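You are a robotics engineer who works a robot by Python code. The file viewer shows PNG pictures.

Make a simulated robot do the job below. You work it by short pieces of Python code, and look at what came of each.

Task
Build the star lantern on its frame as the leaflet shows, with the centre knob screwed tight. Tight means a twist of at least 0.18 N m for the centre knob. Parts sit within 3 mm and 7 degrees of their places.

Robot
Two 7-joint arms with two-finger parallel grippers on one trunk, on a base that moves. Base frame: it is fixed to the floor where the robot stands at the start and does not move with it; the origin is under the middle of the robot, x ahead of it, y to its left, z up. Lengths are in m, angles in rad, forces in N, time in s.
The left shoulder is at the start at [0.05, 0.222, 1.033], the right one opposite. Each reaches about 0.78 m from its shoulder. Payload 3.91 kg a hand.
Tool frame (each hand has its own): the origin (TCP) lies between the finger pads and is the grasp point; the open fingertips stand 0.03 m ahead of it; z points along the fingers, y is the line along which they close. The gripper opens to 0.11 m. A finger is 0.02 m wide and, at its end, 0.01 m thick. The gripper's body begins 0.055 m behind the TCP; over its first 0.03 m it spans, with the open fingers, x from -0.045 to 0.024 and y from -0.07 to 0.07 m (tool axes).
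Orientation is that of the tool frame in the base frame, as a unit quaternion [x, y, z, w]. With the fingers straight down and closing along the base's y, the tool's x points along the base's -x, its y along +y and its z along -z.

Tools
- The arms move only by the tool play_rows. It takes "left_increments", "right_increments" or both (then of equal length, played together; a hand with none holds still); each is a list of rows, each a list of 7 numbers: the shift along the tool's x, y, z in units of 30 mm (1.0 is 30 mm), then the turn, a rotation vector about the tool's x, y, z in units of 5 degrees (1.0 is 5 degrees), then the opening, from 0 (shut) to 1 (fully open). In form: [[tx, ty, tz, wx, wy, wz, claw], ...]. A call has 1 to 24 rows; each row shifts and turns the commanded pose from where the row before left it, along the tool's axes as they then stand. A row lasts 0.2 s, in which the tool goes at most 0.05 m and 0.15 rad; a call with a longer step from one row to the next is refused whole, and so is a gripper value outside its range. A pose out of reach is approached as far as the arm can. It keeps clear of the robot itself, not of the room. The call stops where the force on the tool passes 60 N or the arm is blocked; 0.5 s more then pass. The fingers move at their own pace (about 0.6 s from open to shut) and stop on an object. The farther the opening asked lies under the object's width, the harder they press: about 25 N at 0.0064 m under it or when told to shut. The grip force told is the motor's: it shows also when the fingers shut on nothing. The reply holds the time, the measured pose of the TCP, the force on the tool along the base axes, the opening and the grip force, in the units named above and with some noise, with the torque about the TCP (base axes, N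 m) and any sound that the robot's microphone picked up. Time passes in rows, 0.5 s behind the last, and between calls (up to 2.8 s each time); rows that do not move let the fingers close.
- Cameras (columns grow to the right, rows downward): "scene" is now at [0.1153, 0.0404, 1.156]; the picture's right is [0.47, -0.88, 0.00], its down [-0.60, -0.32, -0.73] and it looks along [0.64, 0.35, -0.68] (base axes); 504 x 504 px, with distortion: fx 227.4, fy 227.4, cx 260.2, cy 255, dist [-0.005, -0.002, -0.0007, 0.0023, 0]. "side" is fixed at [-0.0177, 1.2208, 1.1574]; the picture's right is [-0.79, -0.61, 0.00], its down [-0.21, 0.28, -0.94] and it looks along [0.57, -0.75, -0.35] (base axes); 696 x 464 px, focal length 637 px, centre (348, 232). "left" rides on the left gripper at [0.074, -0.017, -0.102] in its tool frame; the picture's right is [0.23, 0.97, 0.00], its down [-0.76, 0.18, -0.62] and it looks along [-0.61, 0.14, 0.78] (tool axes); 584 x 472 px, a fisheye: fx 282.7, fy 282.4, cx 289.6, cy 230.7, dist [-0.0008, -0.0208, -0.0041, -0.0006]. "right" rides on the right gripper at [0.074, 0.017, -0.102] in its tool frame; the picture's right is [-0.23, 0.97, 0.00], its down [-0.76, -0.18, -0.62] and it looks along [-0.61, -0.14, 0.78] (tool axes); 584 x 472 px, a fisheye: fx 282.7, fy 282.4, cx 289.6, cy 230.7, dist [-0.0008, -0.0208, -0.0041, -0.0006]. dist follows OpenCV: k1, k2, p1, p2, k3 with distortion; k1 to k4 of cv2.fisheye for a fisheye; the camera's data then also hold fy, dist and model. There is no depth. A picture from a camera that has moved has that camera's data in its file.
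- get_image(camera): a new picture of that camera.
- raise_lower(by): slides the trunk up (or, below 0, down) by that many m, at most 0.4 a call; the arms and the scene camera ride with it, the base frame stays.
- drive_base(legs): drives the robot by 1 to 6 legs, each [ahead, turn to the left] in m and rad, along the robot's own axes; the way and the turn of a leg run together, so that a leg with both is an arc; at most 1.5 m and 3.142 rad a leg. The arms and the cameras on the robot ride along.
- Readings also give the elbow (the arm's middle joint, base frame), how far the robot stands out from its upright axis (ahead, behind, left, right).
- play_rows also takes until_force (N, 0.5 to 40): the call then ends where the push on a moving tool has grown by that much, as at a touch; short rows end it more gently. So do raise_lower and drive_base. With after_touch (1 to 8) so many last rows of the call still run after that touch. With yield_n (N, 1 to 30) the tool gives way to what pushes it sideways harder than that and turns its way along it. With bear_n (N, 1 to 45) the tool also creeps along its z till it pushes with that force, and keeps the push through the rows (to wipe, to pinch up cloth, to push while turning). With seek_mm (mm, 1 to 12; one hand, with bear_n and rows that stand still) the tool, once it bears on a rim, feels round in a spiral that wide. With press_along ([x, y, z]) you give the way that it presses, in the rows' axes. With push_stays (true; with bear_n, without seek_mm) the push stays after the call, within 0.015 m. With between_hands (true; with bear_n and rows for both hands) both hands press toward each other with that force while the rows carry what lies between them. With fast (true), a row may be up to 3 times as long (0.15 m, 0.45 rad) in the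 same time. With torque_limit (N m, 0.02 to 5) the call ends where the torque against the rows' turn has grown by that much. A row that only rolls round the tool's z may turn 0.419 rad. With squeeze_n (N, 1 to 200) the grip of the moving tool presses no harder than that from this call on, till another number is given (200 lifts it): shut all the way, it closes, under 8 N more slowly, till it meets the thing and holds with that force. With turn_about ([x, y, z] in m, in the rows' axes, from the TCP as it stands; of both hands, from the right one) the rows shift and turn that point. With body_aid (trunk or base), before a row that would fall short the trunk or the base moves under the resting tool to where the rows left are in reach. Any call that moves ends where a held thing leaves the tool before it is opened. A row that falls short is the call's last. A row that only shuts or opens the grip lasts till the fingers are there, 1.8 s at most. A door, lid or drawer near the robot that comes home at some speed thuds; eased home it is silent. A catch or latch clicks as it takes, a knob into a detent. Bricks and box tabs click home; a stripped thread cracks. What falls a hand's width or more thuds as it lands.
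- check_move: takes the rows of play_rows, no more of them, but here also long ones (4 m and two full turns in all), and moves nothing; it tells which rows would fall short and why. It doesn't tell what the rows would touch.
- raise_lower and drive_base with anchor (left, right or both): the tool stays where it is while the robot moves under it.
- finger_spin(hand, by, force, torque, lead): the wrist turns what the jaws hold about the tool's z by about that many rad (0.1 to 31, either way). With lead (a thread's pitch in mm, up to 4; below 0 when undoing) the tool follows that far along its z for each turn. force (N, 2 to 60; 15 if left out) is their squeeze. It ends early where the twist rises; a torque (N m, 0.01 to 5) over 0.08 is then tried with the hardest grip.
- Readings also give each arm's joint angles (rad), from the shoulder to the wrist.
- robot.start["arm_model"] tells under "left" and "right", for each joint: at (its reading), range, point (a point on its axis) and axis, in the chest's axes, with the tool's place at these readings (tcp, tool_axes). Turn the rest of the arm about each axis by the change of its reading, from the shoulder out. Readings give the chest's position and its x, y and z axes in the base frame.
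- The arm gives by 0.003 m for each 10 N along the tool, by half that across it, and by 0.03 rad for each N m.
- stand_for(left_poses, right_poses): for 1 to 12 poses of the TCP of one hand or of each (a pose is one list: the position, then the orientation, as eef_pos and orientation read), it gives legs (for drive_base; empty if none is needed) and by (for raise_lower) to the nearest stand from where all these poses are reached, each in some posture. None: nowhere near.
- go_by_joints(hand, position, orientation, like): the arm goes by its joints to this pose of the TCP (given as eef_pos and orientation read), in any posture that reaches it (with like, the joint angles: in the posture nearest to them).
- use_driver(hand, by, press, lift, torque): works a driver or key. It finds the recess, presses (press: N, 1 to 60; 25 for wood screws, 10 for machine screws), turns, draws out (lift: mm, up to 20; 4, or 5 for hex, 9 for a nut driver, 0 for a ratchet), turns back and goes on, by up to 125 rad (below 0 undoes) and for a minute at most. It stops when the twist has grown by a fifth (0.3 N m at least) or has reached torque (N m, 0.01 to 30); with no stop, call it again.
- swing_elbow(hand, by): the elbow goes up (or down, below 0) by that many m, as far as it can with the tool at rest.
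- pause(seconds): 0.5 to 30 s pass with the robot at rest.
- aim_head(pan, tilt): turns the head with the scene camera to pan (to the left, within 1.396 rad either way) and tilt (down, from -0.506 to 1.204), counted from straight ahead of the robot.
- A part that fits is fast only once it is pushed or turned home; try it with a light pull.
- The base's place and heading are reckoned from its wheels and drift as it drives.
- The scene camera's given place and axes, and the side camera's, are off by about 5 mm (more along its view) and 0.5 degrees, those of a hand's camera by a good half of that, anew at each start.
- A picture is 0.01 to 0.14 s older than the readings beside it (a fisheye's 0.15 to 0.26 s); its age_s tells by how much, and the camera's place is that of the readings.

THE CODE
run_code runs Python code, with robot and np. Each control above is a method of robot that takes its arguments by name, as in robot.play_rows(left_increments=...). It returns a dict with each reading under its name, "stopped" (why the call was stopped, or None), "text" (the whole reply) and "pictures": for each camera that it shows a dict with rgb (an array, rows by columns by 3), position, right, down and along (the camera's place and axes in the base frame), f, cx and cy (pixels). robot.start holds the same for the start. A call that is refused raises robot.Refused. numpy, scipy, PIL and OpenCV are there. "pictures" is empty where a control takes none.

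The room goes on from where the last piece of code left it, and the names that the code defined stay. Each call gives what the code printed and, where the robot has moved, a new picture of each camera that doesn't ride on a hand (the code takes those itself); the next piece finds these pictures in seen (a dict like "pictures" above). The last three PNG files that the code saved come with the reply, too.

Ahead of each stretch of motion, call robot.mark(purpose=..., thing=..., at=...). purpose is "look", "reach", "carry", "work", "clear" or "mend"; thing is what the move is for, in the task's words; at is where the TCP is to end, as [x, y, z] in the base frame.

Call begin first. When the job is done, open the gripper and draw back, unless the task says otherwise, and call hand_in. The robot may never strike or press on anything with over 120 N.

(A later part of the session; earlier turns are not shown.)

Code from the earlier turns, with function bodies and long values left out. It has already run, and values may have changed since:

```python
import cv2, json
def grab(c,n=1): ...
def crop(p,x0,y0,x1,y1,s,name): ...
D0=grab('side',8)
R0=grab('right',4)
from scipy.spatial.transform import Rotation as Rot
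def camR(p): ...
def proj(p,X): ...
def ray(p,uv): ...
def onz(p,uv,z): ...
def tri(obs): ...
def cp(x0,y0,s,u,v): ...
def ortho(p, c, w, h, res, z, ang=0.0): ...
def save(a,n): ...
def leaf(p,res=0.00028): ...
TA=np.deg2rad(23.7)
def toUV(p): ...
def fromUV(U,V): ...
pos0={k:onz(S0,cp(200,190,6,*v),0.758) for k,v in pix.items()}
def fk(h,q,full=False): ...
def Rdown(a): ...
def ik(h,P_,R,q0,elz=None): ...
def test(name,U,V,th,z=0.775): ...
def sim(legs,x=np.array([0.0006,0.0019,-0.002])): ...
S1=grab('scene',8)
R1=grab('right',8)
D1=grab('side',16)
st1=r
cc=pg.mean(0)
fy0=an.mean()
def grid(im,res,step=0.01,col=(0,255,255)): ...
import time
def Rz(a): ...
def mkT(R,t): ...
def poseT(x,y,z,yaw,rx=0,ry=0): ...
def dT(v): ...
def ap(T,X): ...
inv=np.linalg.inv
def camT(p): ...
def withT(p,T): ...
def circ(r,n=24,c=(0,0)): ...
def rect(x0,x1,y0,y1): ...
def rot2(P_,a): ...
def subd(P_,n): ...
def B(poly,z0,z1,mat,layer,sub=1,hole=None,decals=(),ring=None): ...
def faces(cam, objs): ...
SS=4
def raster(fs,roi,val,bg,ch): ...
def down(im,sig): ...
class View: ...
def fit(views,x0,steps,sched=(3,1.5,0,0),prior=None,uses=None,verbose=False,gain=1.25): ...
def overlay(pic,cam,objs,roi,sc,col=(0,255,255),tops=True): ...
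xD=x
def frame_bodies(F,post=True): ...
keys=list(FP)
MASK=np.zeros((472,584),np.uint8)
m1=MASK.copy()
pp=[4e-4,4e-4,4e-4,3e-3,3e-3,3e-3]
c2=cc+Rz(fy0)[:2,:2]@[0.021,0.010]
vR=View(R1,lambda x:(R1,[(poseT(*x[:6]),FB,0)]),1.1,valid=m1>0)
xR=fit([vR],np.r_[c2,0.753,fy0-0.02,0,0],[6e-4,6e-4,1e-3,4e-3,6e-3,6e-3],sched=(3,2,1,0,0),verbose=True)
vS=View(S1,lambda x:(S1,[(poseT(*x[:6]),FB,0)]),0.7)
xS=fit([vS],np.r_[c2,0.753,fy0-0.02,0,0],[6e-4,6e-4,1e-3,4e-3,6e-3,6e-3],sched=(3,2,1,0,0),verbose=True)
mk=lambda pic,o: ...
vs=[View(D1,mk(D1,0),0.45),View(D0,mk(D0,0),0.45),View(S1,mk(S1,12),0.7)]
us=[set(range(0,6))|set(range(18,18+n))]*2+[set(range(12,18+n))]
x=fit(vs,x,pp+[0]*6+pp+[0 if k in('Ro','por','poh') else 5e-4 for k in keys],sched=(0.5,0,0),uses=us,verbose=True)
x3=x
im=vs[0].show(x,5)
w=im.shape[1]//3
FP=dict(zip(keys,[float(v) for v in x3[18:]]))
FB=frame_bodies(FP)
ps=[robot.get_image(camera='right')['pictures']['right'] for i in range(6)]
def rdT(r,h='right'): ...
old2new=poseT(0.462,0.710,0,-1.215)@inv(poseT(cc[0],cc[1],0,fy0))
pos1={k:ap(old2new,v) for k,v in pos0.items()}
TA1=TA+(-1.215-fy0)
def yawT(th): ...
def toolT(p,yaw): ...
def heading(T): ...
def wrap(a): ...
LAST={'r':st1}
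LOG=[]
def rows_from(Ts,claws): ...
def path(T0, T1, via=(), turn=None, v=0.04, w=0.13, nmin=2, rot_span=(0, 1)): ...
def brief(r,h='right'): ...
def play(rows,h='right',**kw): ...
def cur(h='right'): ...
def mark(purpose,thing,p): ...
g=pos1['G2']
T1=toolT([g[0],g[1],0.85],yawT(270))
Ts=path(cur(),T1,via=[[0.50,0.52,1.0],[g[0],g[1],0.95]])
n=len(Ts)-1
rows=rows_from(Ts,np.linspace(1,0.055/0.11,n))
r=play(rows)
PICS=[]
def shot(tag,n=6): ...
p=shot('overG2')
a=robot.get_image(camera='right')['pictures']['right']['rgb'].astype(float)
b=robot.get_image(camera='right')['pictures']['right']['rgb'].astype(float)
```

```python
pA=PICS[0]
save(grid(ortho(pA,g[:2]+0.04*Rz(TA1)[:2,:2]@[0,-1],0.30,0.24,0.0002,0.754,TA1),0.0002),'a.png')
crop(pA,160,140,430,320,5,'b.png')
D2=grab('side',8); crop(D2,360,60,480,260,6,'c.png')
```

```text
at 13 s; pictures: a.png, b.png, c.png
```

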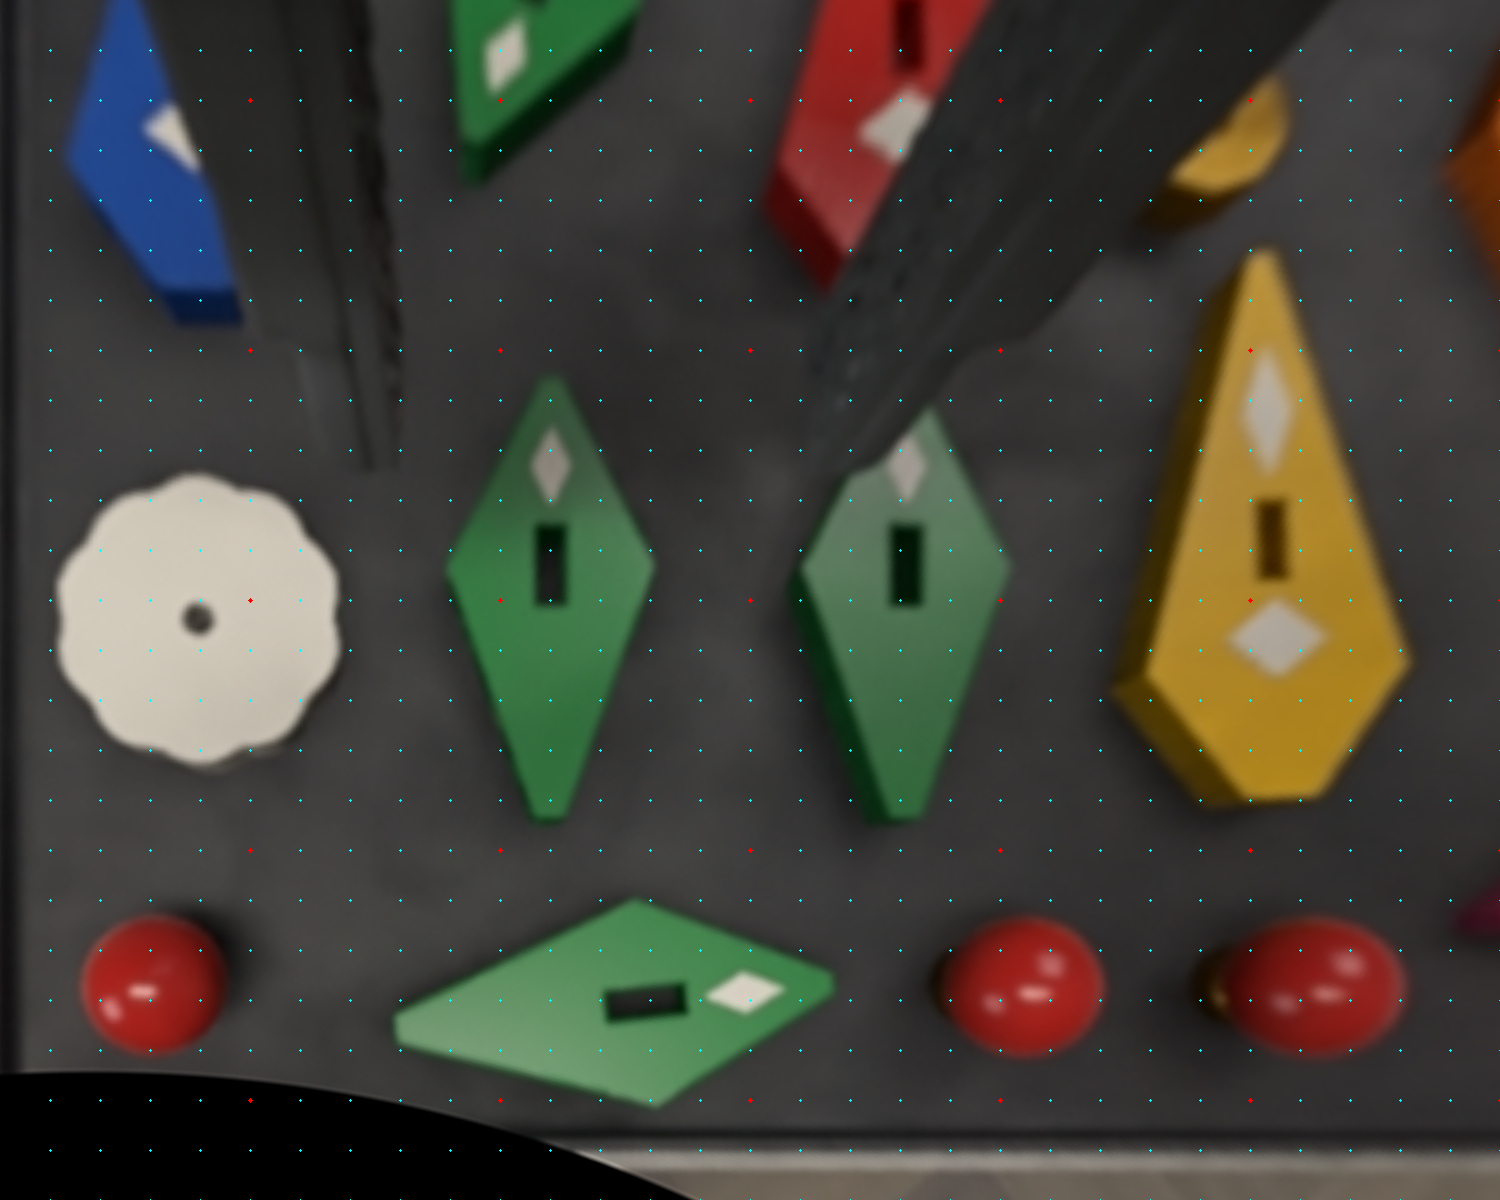

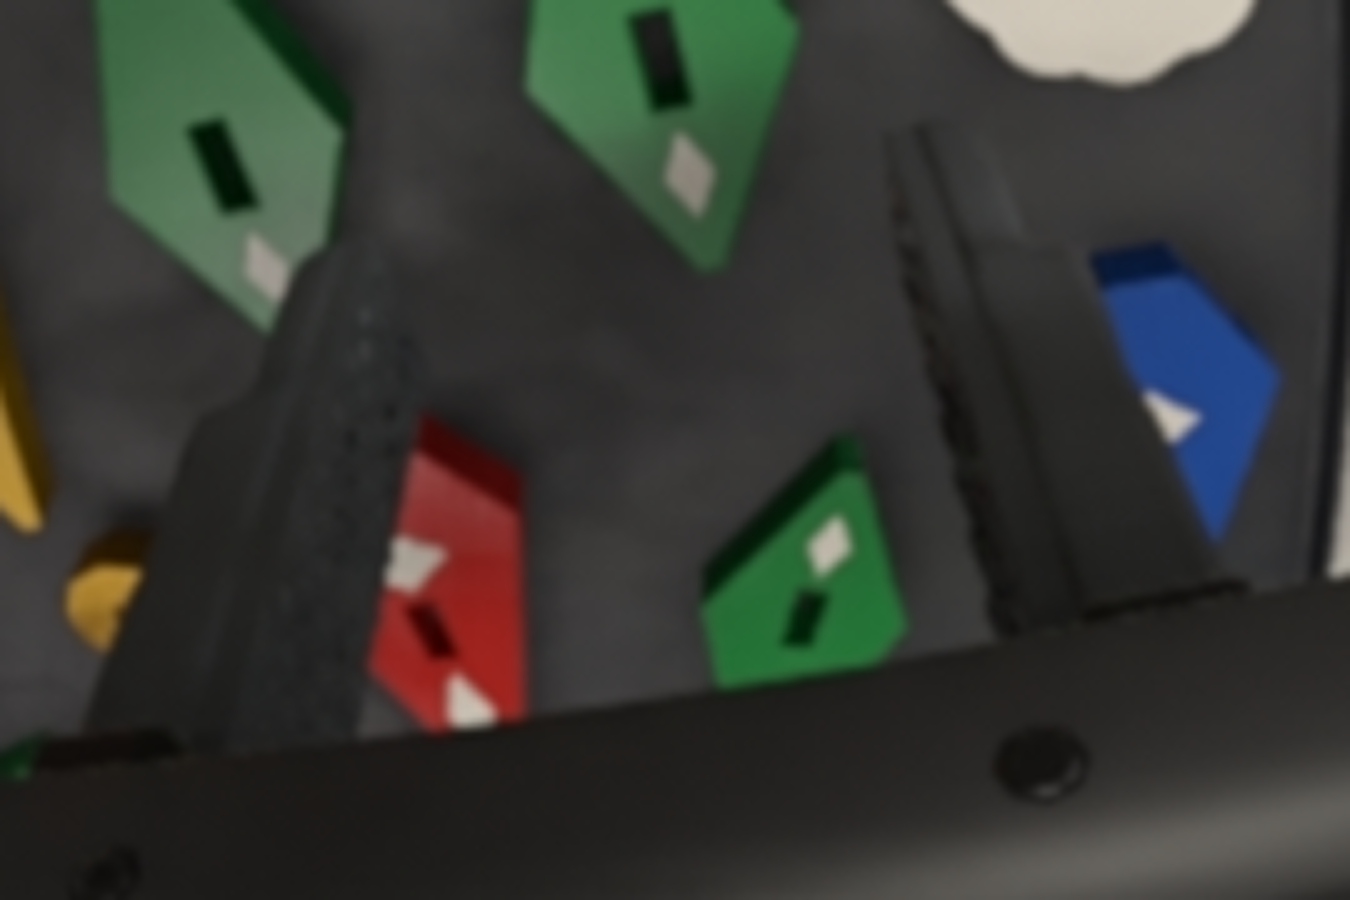

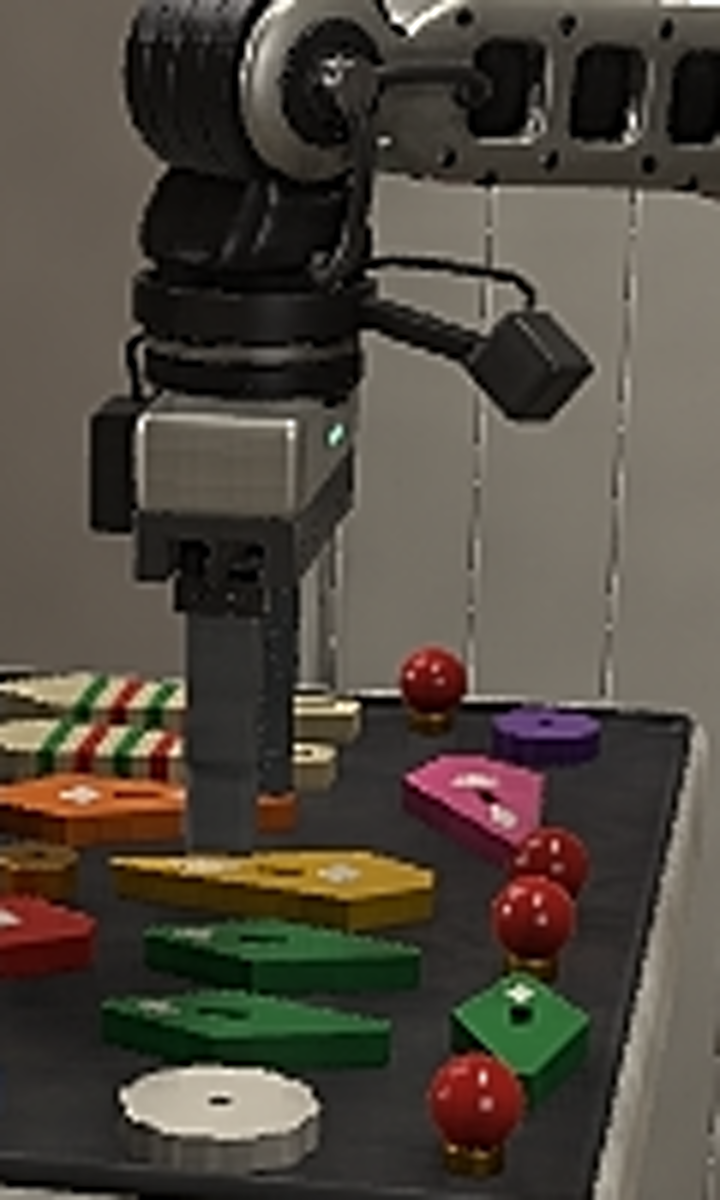

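```python
def dia(c,a,b): return np.array([[c+a,0],[c,b],[c-a,0],[c,-b]])
def sym(pts): pts=np.array(pts,float); return np.vstack([pts,pts[::-1]*[1,-1]])   # pts from +x end to -x end, y>0 -> CCW
GP=dict(a=0.038,aw=0.002,c=-0.0003,w=0.021,b=-0.0505,bw=0.003,t=0.011,sl=0.0165,sw=0.0062,d=0.020,da=0.008,db=0.004)
SP=dict(a=0.058,aw=0.0022,c=-0.026,w=0.0265,b=-0.052,bw=0.0075,t=0.011,sl=0.0165,sw=0.0062,d=0.026,da=0.013,db=0.005,e=-0.020,ea=0.008,eb=0.010)
def kite(G,mat):
    dec=[(dia(G['d'],G['da'],G['db']),mat+'_w')]
    if 'e' in G: dec.append((dia(G['e'],G['ea'],G['eb']),mat+'_w2'))
    return [B(sym([[G['a'],G['aw']],[G['c'],G['w']],[G['b'],G['bw']]]),0,G['t'],mat,1,sub=6,hole=rect(-G['sl']/2,G['sl']/2,-G['sw']/2,G['sw']/2),decals=dec)]
def mats(*ns): return set(n+s for n in ns for s in ('','_w','_w2'))
BODY=np.zeros((472,584),np.uint8); cv2.circle(BODY,(290,231),310,1,-1)
cv2.fillPoly(BODY,[np.array([[100,340],[116,294],[200,287],[300,273],[400,255],[468,243],[497,296],[584,400],[584,472],[0,472]])],0)
MN=inv(cur())@camT(pA); MN=mkT(Rot.from_matrix(MN[:3,:3]).as_matrix(),[0.074,0.017,-0.102]); MN[:3,:3]=np.array([[-0.2272,0.9738,0.0],[-0.7613,-0.1776,-0.6236],[-0.6073,-0.1417,0.7817]]).T
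u_,_,v_=np.linalg.svd(MN[:3,:3]); MN[:3,:3]=u_@v_
MC=np.zeros(6)   # mount correction in tool axes, about the camera's centre
def mount(mc=None):
    mc=MC if mc is None else mc
    return mkT(Rot.from_rotvec(mc[3:]).as_matrix()@MN[:3,:3],MN[:3,3]+mc[:3])
def toolOf(p): return camT(p)@inv(MN)
def hcam(p,mc=None): return withT(p,toolOf(p)@mount(mc))
def fmask(p,margin=3):
    gap=p['rd']['right_finger_gap']; cam=withT(p,mount()); m=np.zeros((472,584),np.uint8)
    for s in (-1,1):
        for (z0,z1,th,hw) in [(0.008,0.030,0.0105,0.0105),(-0.03,0.010,0.017,0.011),(-0.06,-0.03,0.022,0.012)]:
            X=np.array([[x,s*(gap/2+y),z] for x in(-hw,hw) for y in (0,th) for z in (z0,z1)])
            cv2.fillConvexPoly(m,cv2.convexHull(np.round(proj(cam,X)).astype(np.int32)),1)
    m=cv2.dilate(m,cv2.getStructuringElement(cv2.MORPH_ELLIPSE,(2*margin+1,2*margin+1)))
    return (BODY>0)&(m==0)
R1['rd']=st1; R0['rd']=robot.start
def o2b(u,v,c=g[:2]+0.04*Rz(TA1)[:2,:2]@[0,-1]): return c+Rz(TA1)[:2,:2]@np.array([-(v-599.5),-(u-749.5)])*0.0002
PP={'G2':np.r_[o2b(551,565),yawT(90)],'G3':np.r_[o2b(906,566),yawT(90)],'G4':np.r_[o2b(646,1003),yawT(6)],'yellow':np.r_[o2b(1272,540),yawT(92)]}
names=list(PP); gk=list(GP); sk=list(SP)
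def unpack(x):
    d={}; d['pp']={n:x[3*i:3*i+3] for i,n in enumerate(names)}; o=3*len(names)
    d['G']=dict(zip(gk,x[o:o+len(gk)])); o+=len(gk); d['S']=dict(zip(sk,x[o:o+len(sk)])); o+=len(sk); d['zt']=x[o]; return d
def trayobjs(d): return [(poseT(q[0],q[1],d['zt']-(d['G'] if n[0]=='G' else d['S'])['t'],q[2]),kite(d['G'] if n[0]=='G' else d['S'],n),0) for n,q in d['pp'].items()]
x=np.r_[np.concatenate([PP[n] for n in names]),list(GP.values()),list(SP.values()),0.754]
vA=View(pA,lambda x:(hcam(pA),trayobjs(unpack(x))),1.0,valid=fmask(pA),pad=5)
x=fit([vA],x,[3e-4,3e-4,8e-3]*4+[3e-4]*(len(gk)+len(sk))+[0],sched=(1,0,0,0),verbose=True); xT=x; d=unpack(x)
print({k:round(float(v)*1000,2) for k,v in d['G'].items()}); print({k:round(float(v)*1000,2) for k,v in d['S'].items()}); print(d['pp'])
save(vA.show(x,2),'a.png')
im=pA['rgb'].copy(); im[~fmask(pA)]//=2; im[...,2][~fmask(pA)]+=60; save(cv2.resize(im,None,fx=2,fy=2),'b.png')
```

```text
1 [10.3] 6.45
0 [10.3] 1.95
0 [10.1] 1.04
0 [10.1] 0.79
{'a': 37.97, 'aw': 1.45, 'c': 0.03, 'w': 20.62, 'b': -50.2, 'bw': 2.54, 't': 14.04, 'sl': 16.39, 'sw': 6.3, 'd': 19.68, 'da': 8.04, 'db': 4.04}
{'a': 57.13, 'aw': 2.3, 'c': -25.85, 'w': 26.28, 'b': -51.8, 'bw': 6.87, 't': 11.25, 'sl': 16.46, 'sw': 5.54, 'd': 26.05, 'da': 14.39, 'db': 5.79, 'e': -19.67, 'ea': 8.02, 'eb': 9.92}
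{'G2': array([0.5849, 0.2794, 0.3784]), 'G3': array([0.6113, 0.2134, 0.3765]), 'G4': array([ 0.5109,  0.2289, -1.0802]), 'yellow': array([0.6435, 0.1474, 0.4206])}
at 13 s; pictures: a.png, b.png
```

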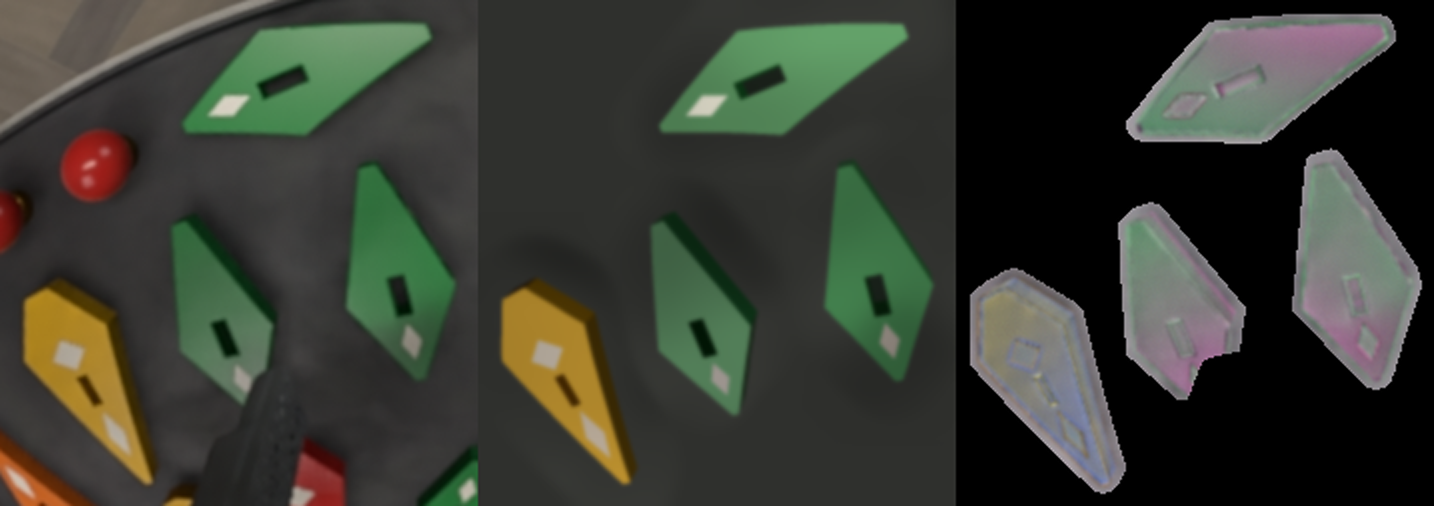

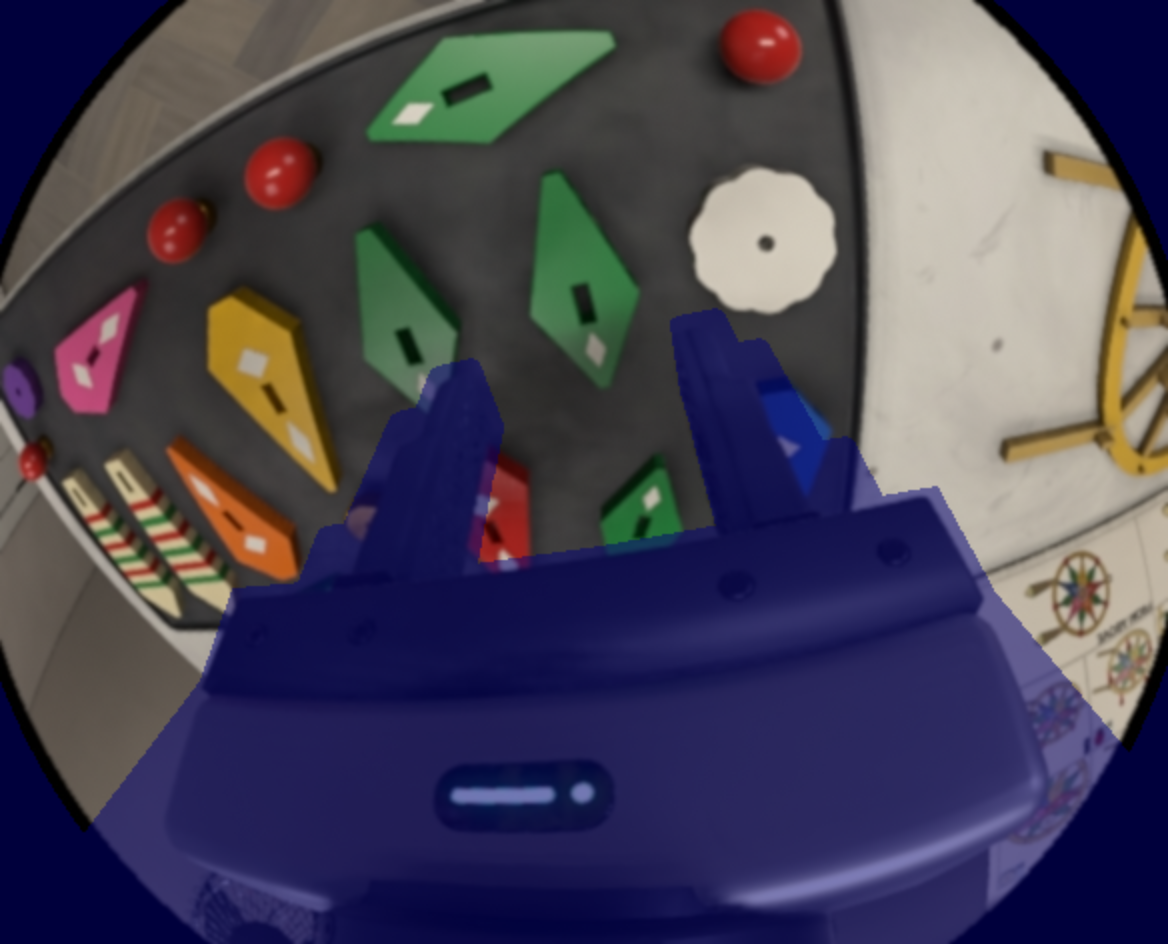

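```python
def prep2(s,x,extra):
    cam,objs=s.fn(x); fs=faces(cam,objs); H,W=s.pic['rgb'].shape[:2]
    isf=lambda l: s.focus is None or l[0] in s.focus
    pts=np.concatenate([c for l,cs in fs if isf(l) for c in cs]); pad=int(s.pad+2*extra); m_=pad+6
    lo=np.maximum(np.floor(pts.min(0))-m_,0).astype(int); hi=np.minimum(np.ceil(pts.max(0))+m_,[W,H]).astype(int)
    if s.valid is not None:
        ys,xs=np.nonzero(s.valid); lo=np.maximum(lo,[xs.min(),ys.min()]); hi=np.minimum(hi,[xs.max()+1,ys.max()+1])
    s.roi=(lo[0],lo[1],hi[0],hi[1]); s.extra=extra
    labs=list(dict.fromkeys(l for l,_ in fs)); idx={l:i+1 for i,l in enumerate(labs)}
    L=raster(fs,s.roi,lambda l:idx[l],0,1); Lp=L[SS//2::SS,SS//2::SS]
    foc=np.array([False]+[isf(l) for l in labs])[Lp].astype(np.uint8)
    m=cv2.dilate(foc,cv2.getStructuringElement(cv2.MORPH_ELLIPSE,(2*pad+1,2*pad+1)))>0
    if s.valid is not None: m&=s.valid[lo[1]:hi[1],lo[0]:hi[0]]
    s.m=m; real=s.pic['rgb'][lo[1]:hi[1],lo[0]:hi[0]].astype(np.float32); s.real0=real
    mf=m.astype(np.float32)[...,None]; n=len(labs)+1; lm=Lp[m]; cnt=np.bincount(lm,minlength=n)[:,None]
    bc=lambda a: np.stack([np.bincount(lm,a[m][:,c],n) for c in range(3)],1)
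    col=(bc(real)+real[m].mean(0)*1e-3)/(cnt+1e-3); L2=L[1::2,1::2]; Fs=np.ones_like(real)
    G=lambda a,sg: cv2.GaussianBlur(a,(0,0),sg)
    for it in range(4):
        syn=G(cv2.resize(col.astype(np.float32)[L2],(real.shape[1],real.shape[0]),interpolation=cv2.INTER_AREA),s.sig)
        F=((G((real*syn*mf).sum(2),s.fsig+extra)+50)/(G((syn*syn*mf).sum(2),s.fsig+extra)+50))[...,None]
        if it<3: col=np.clip(col+bc((real-F*syn)/F)/(cnt+3),0,255)
    # smooth additive residue per face (gloss, soft shadow), fitted on face interiors only
    r=real-F*syn; A=np.zeros_like(real); k=np.ones((5,5),np.uint8); inner=(cv2.erode(Lp,k)==cv2.dilate(Lp,k))&m
    if extra==0:
        for i in np.nonzero(np.bincount(Lp[inner],minlength=n)>60)[0]:
            w=(inner&(Lp==i)).astype(np.float32); A[Lp==i]=(G(r*w[...,None],4)/(G(w,4)[...,None]+0.02))[Lp==i]
        A=G(A,s.sig)
    s.F=F; s.A=A; s.col={l:tuple(float(v) for v in col[i]) for l,i in idx.items()}; s.bg=col[0]
def synth2(s,x):
    cam,objs=s.fn(x); fs=faces(cam,objs)
    return s.A+s.F*down(raster(fs,s.roi,lambda l:s.col.get(l,s.col.get((l[0],'t'),(60,60,60))),s.bg,3),s.sig)
View.prep=prep2; View.synth=synth2
d=unpack(xT); GP={k:float(v) for k,v in d['G'].items()}; SP={k:float(v) for k,v in d['S'].items()}; PP=dict(d['pp']); GP['t']=SP['t']=0.0115
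def scl(D,s): return {k:v*s for k,v in D.items()}
# x: 0-3 frame pose, 4 sF, 5 sP, 6 zt, 7 t, 8-13 mount, 14-19 side cam, 20.. parts
Dpose=poseT(*xR[:4])@inv(poseT(*x3[:6]))@camT(D2)
def oF(x): return [(poseT(*x[:4]),frame_bodies(scl(FP,x[4])),0)]
def oP(x,ns=None):
    o=[]
    for i,n in enumerate(names):
        if ns and n not in ns: continue
        G_=scl(GP if n[0]=='G' else SP,x[5]); G_['t']=x[7]; q=x[20+3*i:23+3*i]; o.append((poseT(q[0],q[1],x[6]-x[7],q[2]),kite(G_,n),0))
    return o
def dcam(x): 
    c=np.array([0.5,0.5,0.75]); return withT(D2,mkT(np.eye(3),c)@dT(x[14:20])@mkT(np.eye(3),-c)@Dpose)
x=np.r_[xR[:4],1,1,0.754,0.0115,np.zeros(12),np.concatenate([PP[n] for n in names])]
save(overlay(D2,dcam(x),oF(x)+oP(x),(160,170,480,440),4),'a.png')
save(overlay(pA,hcam(pA),oF(x),(470,60,584,260),5),'b.png')
save(overlay(R1,hcam(R1),oP(x),(0,30,120,190),6),'c.png')
```

```text
at 13 s; pictures: a.png, b.png, c.png
```

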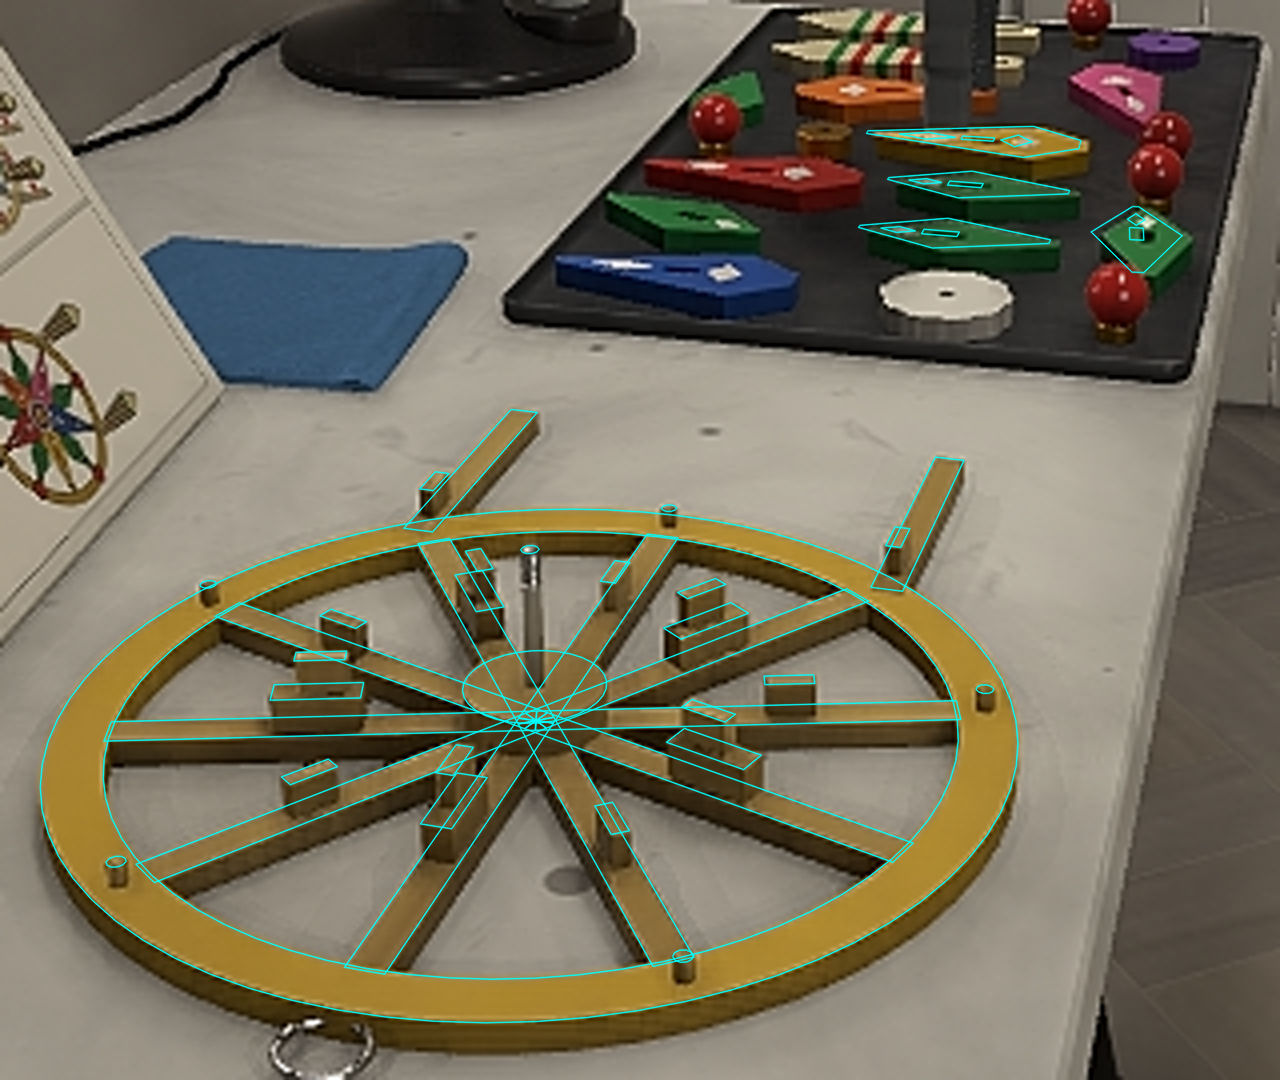

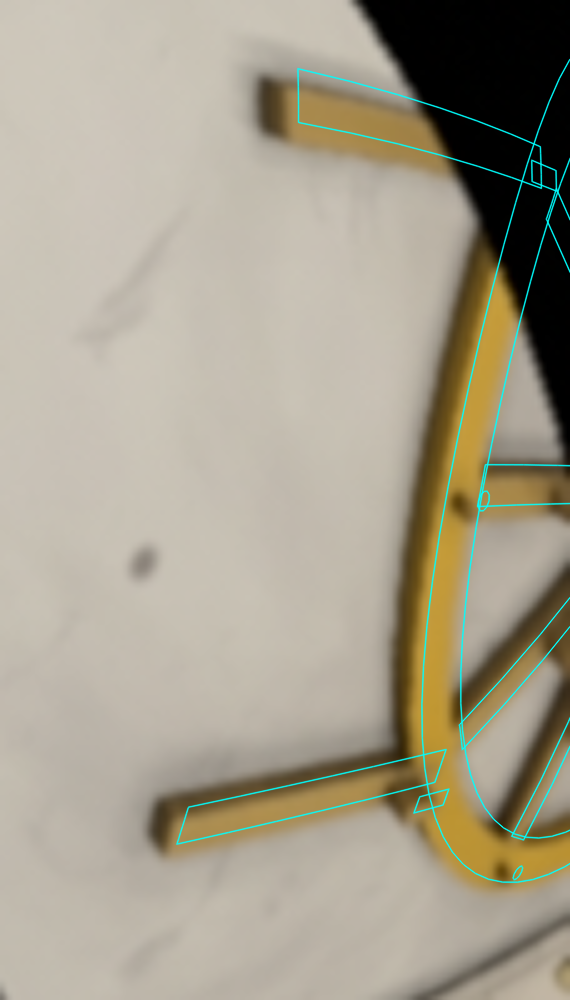

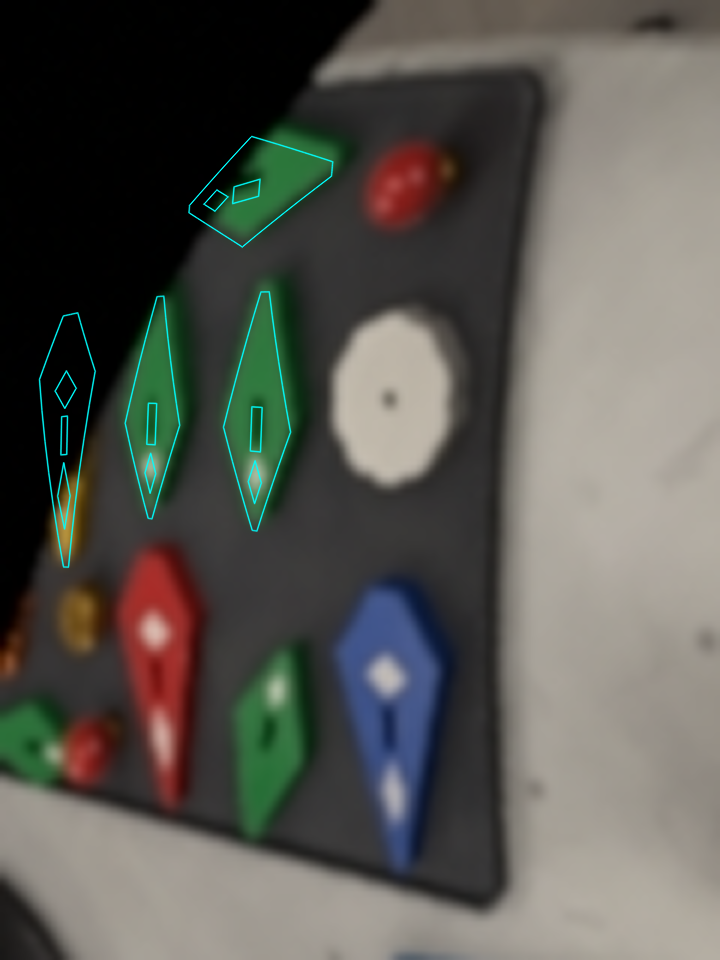

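```python
mx=np.maximum(pA['rgb'].max(2),np.maximum(R1['rgb'].max(2),R0['rgb'].max(2)))
BODY[cv2.dilate((mx<12).astype(np.uint8),np.ones((9,9),np.uint8))>0]=0
vDm=np.ones((464,696),bool); vDm[:202,388:412]=False
vs=[View(R1,lambda x:(hcam(R1,x[8:14]),oF(x)),1.0,valid=fmask(R1,5)),
    View(R1,lambda x:(hcam(R1,x[8:14]),oP(x,['G2','G3','G4'])),1.0,valid=fmask(R1,5),pad=3),
    View(pA,lambda x:(hcam(pA,x[8:14]),oF(x)),1.0,valid=fmask(pA)),
    View(pA,lambda x:(hcam(pA,x[8:14]),oP(x)),1.0,valid=fmask(pA),pad=5),
    View(D2,lambda x:(dcam(x),oF(x)),0.45),
    View(D2,lambda x:(dcam(x),oP(x)),0.45,valid=vDm,pad=2,w=3)]
F_=set(range(5)); P_=set([5,6,7])|set(range(20,32)); M_=set(range(8,14)); D_=set(range(14,20))
us=[F_|M_,P_|M_,F_|M_,P_|M_,F_|D_,P_|D_]
st=np.r_[4e-4,4e-4,5e-4,3e-3,4e-3,6e-3,5e-4,5e-4,[4e-4]*3,[1.5e-3]*3,[5e-4]*3,[2e-3]*3,[4e-4,4e-4,1e-2]*4]
sp=np.full(len(x),1e3); sp[8:11]=3e-4; sp[11:14]=2e-3
xp=x.copy(); t0=time.time()
x=fit(vs,x,st,sched=(2,2,1,1,0,0),prior=(xp,sp),uses=us,verbose=True,gain=1.1); print(time.time()-t0)
print(x[:8],x[8:14],x[14:20],x[20:].reshape(-1,3),sep='\n'); xJ=x
save(overlay(D2,dcam(x),oP(x),(340,190,480,260),8),'a.png')
save(np.hstack([overlay(pA,hcam(pA,x[8:14]),oF(x),(470,60,584,252),5),overlay(R1,hcam(R1,x[8:14]),oP(x),(0,30,120,190),6)]),'b.png')
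```

```text
2 [11.2, 15.1, 22.6, 8.4, 9.9, 24.6] 2.59
2 [11.1, 15.6, 13.6, 8.3, 9.4, 24.6] 2.23
1 [12.5, 15.4, 13.1, 9.4, 12.6, 30.9] 0.71
1 [12.6, 15.8, 10.7, 9.3, 12.5, 31.6] 0.75
0 [10.7, 10.7, 11.8, 6.1, 22.6, 44.9] 0.56
0 [10.8, 10.7, 11.1, 5.9, 22.0, 44.5] 0.46
17.510413885116577
[ 0.4657  0.709   0.7457 -1.2126  1.005   1.004   0.753   0.0139]
[ 0.0009 -0.0005  0.      0.0011  0.0006 -0.0055]
[ 0.0012  0.0012 -0.0007 -0.002  -0.0011  0.0078]
[[ 0.5845  0.2789  0.3828]
 [ 0.6113  0.2127  0.3802]
 [ 0.5104  0.2278 -1.075 ]
 [ 0.6442  0.1465  0.4263]]
at 13 s; pictures: a.png, b.png
```

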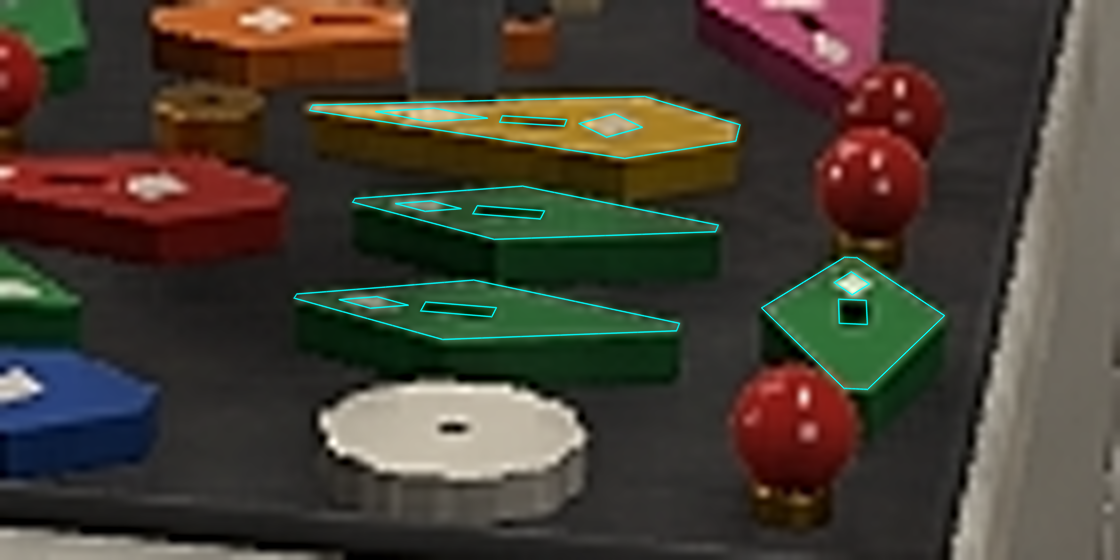

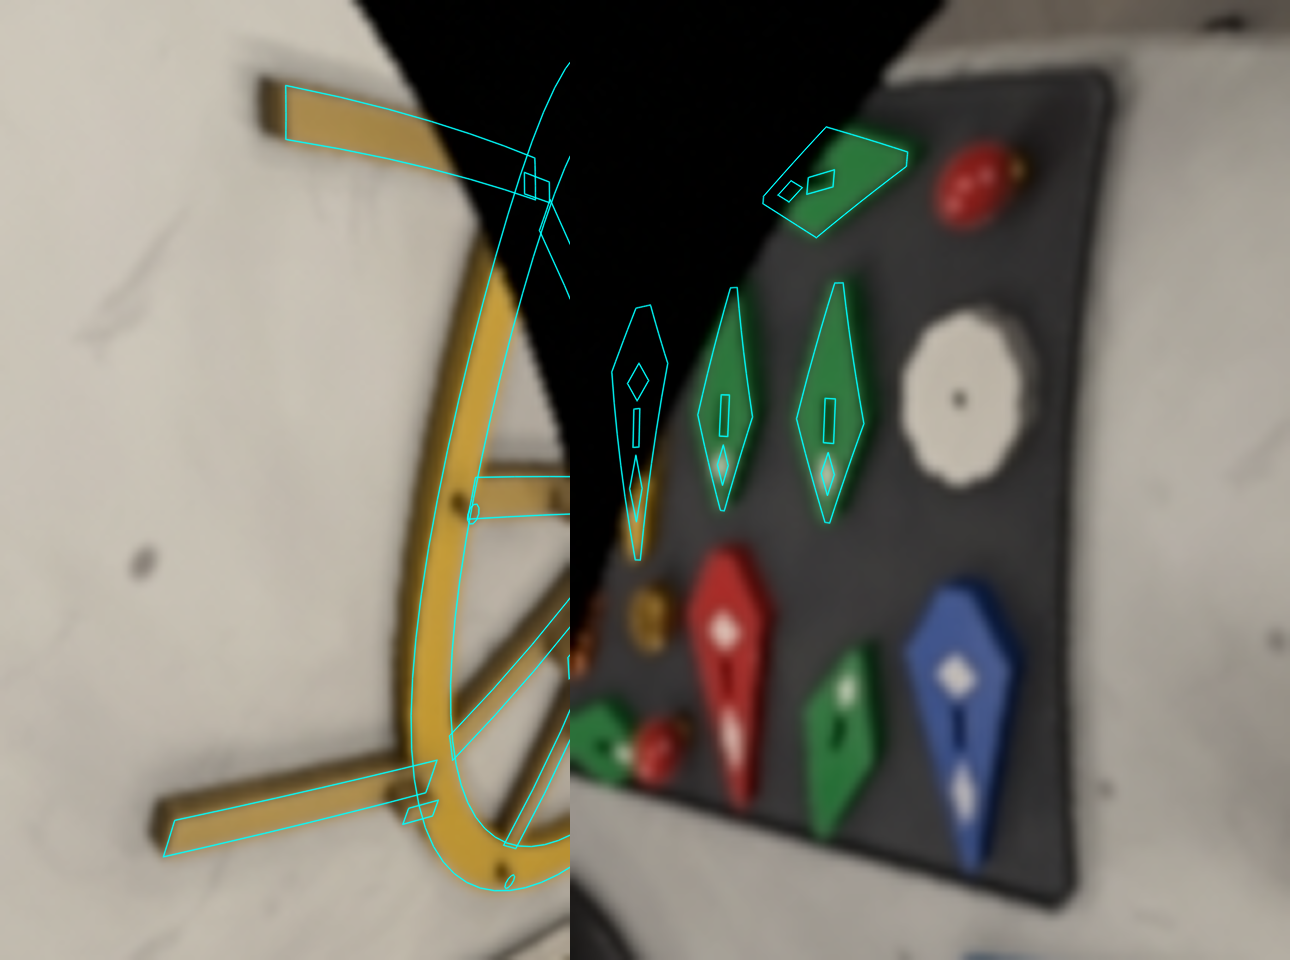

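```python
MC=xJ[8:14].copy(); ZT=0.753; GP['t']=SP['t']=0.012
GP=scl(GP,1.004); SP=scl(SP,1.004); FP=scl(FP,1.005); FB=frame_bodies(FP); FPOSE=xJ[:4].copy()
for i,n in enumerate(names): PP[n]=xJ[20+3*i:23+3*i].copy()
CLAW={'v':0.055/0.11}
def meas(p=None):
    return toolOf(p if p is not None else robot.get_image(camera='right')['pictures']['right'])
def move(T1,claw=None,via=(),T0=None,hold=0,pk={},**kw):
    T0=meas() if T0 is None else T0
    Ts=path(T0,T1,via,**pk); n=len(Ts)-1; c0=CLAW['v']; c1=c0 if claw is None else claw
    rows=rows_from(Ts,np.linspace(c0,c1,n+1)[1:] if abs(c1-c0)>1e-9 else [c0]*n)+[[0,0,0,0,0,0,c1]]*hold
    CLAW['v']=c1; return play(rows,**kw)
def err(T1):
    T=meas(); e=(T[:3,3]-T1[:3,3])*1000; rv=np.rad2deg(Rot.from_matrix(T[:3,:3]@T1[:3,:3].T).as_rotvec()); print('   err mm',e.round(2),'deg',rv.round(2),'| eef-cam',((cur()[:3,3]-T[:3,3])*1000).round(1))
q=PP['G2']; T1=toolT([q[0],q[1],0.792],q[2]+np.pi)
move(T1,via=[[q[0],q[1],0.82]],pk=dict(v=0.02)); err(T1)
p=shot('nearG2'); crop(p,120,0,470,300,3.5,'a.png')
def fitpart(p,G_,n,q0,zt,sched=(1.5,0.7,0,0),show=None,pad=5):
    v=View(p,lambda x:(hcam(p),[(poseT(x[0],x[1],x[3]-G_['t'],x[2]),kite(G_,n),0)]),1.0,valid=fmask(p),pad=pad)
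    x=fit([v],np.r_[q0,zt],[3e-4,3e-4,8e-3,0],sched=sched,gain=1.1)
    if show: save(v.show(x,3),show)
    return x[:3]
print(q,fitpart(p,GP,'G2',q,ZT,show='b.png'))
```

```text
t 13.9 p [0.5831 0.2797 0.7932] yaw -158.21 zax [ 0.0008 -0.0039] F [-0.5, 0.4, -0.1] M [0.0, -0.01, -0.01] gap 0.0549 gf 0.1 stop None
    ["right joints allow a turn about the tool's z of: [5.411, -0.524]"]
   err mm [0.47 0.55 2.82] deg [-0.31 -0.14 -0.13] | eef-cam [-1.9  0.3 -1.6]
[0.5845 0.2789 0.3828] [0.5856 0.2795 0.3833]
at 14 s; pictures: scene, side, a.png, b.png
```

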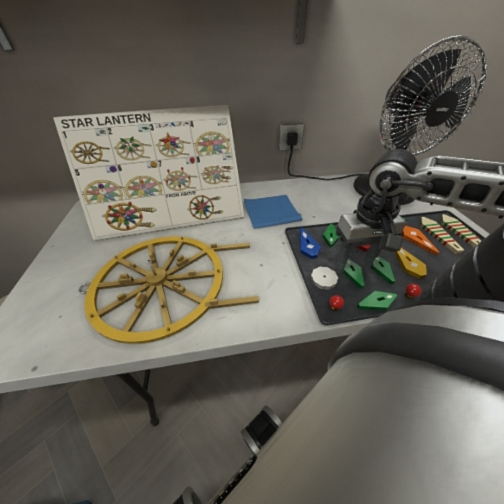

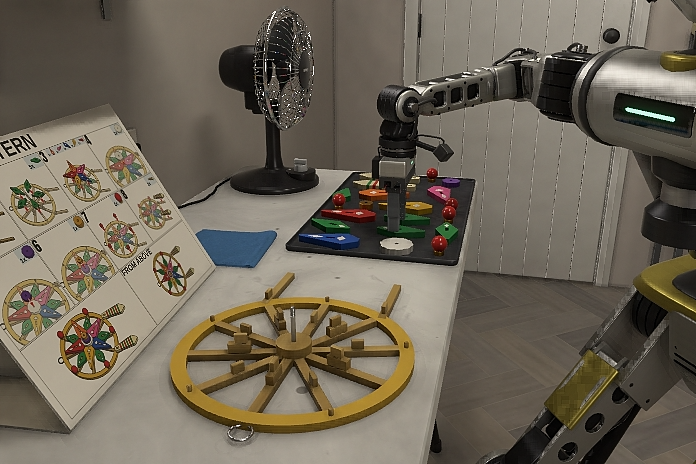

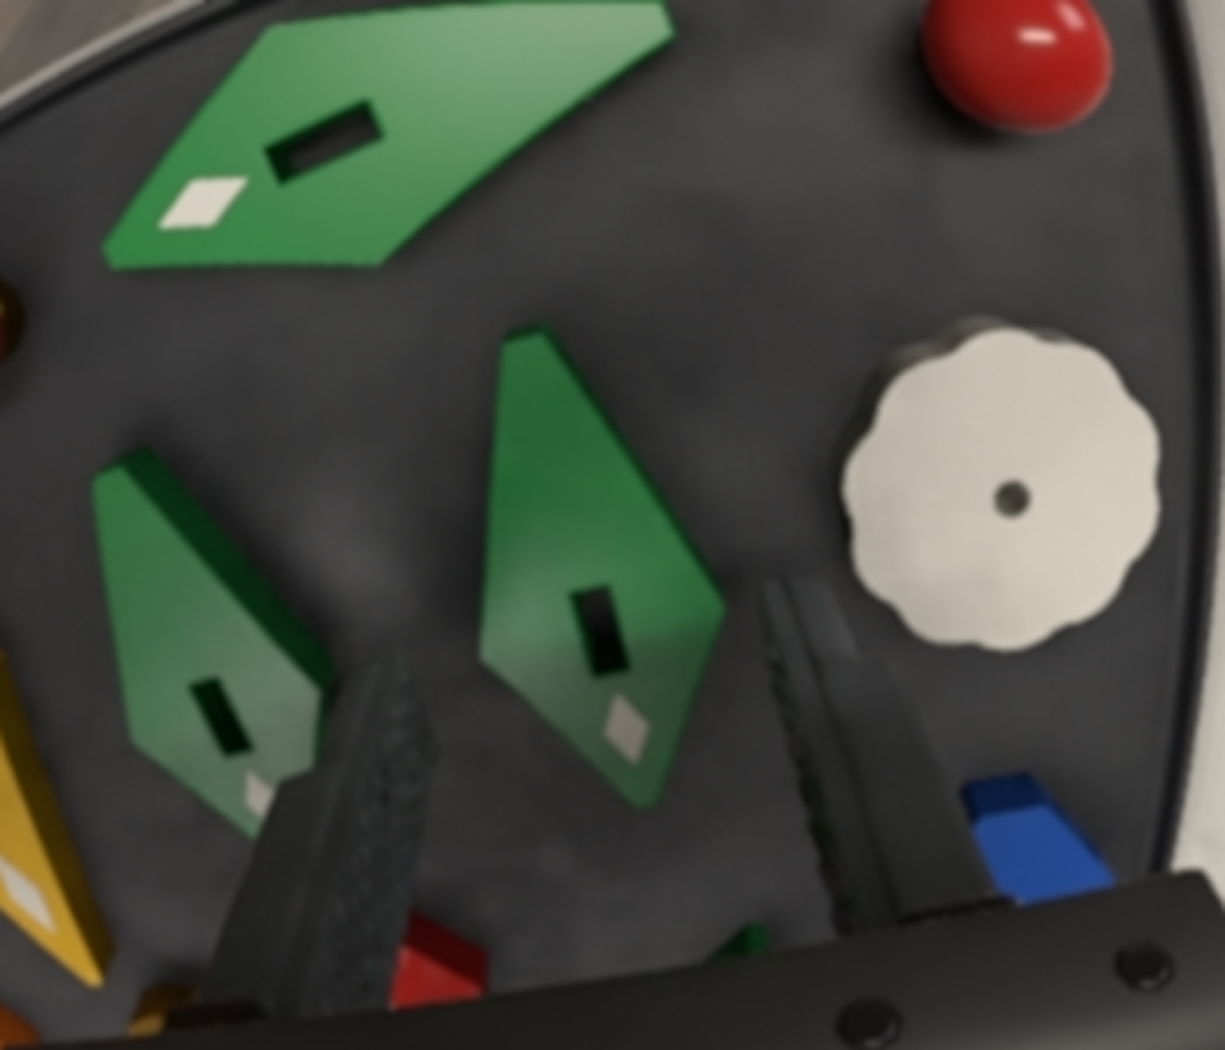

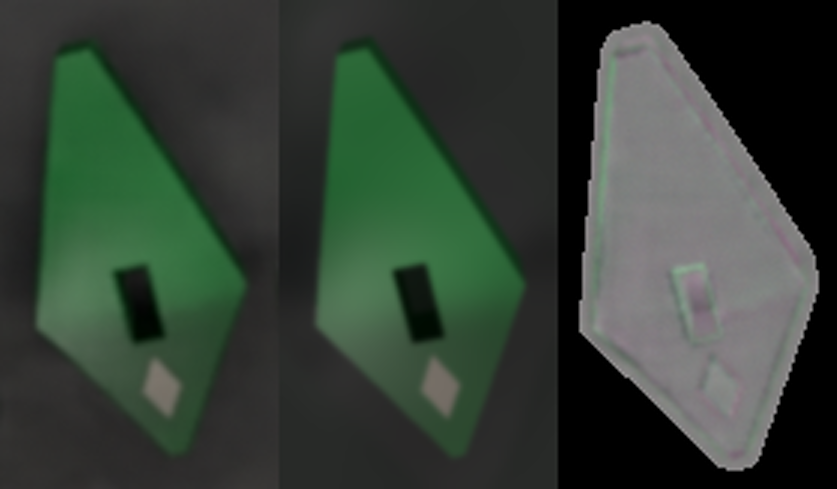

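```python
def fkpose(r,h='right'):
    P_,R=fk(h,np.array(r[h+'_joint angles'])); A=np.array(r['chest axes']).T; return mkT(A@R,np.array(r['chest position'])+A@P_)
r0=LAST['r']; print(r0['right_eef_pos'],meas()[:3,3],fkpose(r0)[:3,3],r0['chest position'])
print(robot.get_image(camera='right')['text'])
r=robot.pause(seconds=0.5); LAST['r']=r; T=meas(); print(r['clock'],r['right_eef_pos'],r['right_orientation'],T[:3,3],T[:3,2],fkpose(r)[:3,3],r['chest position'],r['right_ft_force'])
p=shot('nearG2b'); print(fitpart(p,GP,'G2',q,ZT))
for pp_ in (pA,R1): print(pp_['rd']['right_eef_pos'],toolOf(pp_)[:3,3],fkpose(pp_['rd'])[:3,3])
```

```text
[0.5831, 0.2797, 0.7932] [0.585  0.2794 0.7948] [0.5827 0.2796 0.7919] [0.0855, 0.3607, 1.0316]
taken
14.4 [0.583, 0.2796, 0.7934] [-0.189, 0.982, -0.002, 0.0] [0.5848 0.2794 0.7949] [ 0.0026 -0.0052 -1.    ] [0.5819 0.279  0.7919] [0.0854, 0.3607, 1.0316] [-0.2, 0.5, -0.2]
[0.5857 0.2787 0.3808]
[0.5795, 0.2774, 0.8474] [0.5798 0.2771 0.8477] [0.5776 0.278  0.8463]
[0.3133, 0.695, 1.0787] [0.3136 0.6925 1.0801] [0.312  0.6952 1.078 ]
at 14 s; pictures: scene, side
```

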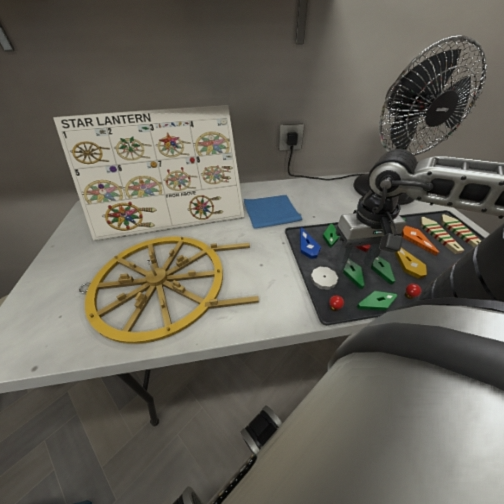

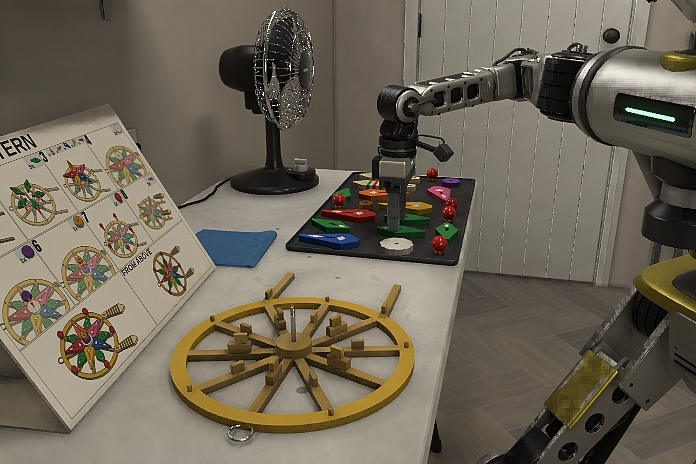

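```python
def fover(p,roi,sc,mc=None,gam=0.6):
    gap=p['rd']['right_finger_gap']; cam=withT(p,mount(mc)); im=crop(p,*roi,sc,None); im=(255*(im/255.)**gam).astype(np.uint8)
    for s in (-1,1):
        for X in [[x,s*(gap/2+y),z] for x in(-0.01,0.01) for y in (0,0.01) for z in (0.03,0.01)]:
            uv=(proj(cam,X)-roi[:2]+0.5)*sc-0.5; cv2.circle(im,tuple(np.round(uv).astype(int)),2,(255,0,0) if X[2]>0.02 else (0,255,255),-1)
    return im
save(np.hstack([fover(R1,(150,185,220,255),9),fover(R1,(375,145,445,215),9)]),'a.png')
p=grab('right',16); p['rd']=LAST['r']
save(np.hstack([fover(p,(190,170,260,240),9),fover(p,(320,150,390,220),9)]),'b.png')
```

```text
at 14 s; pictures: a.png, b.png
```

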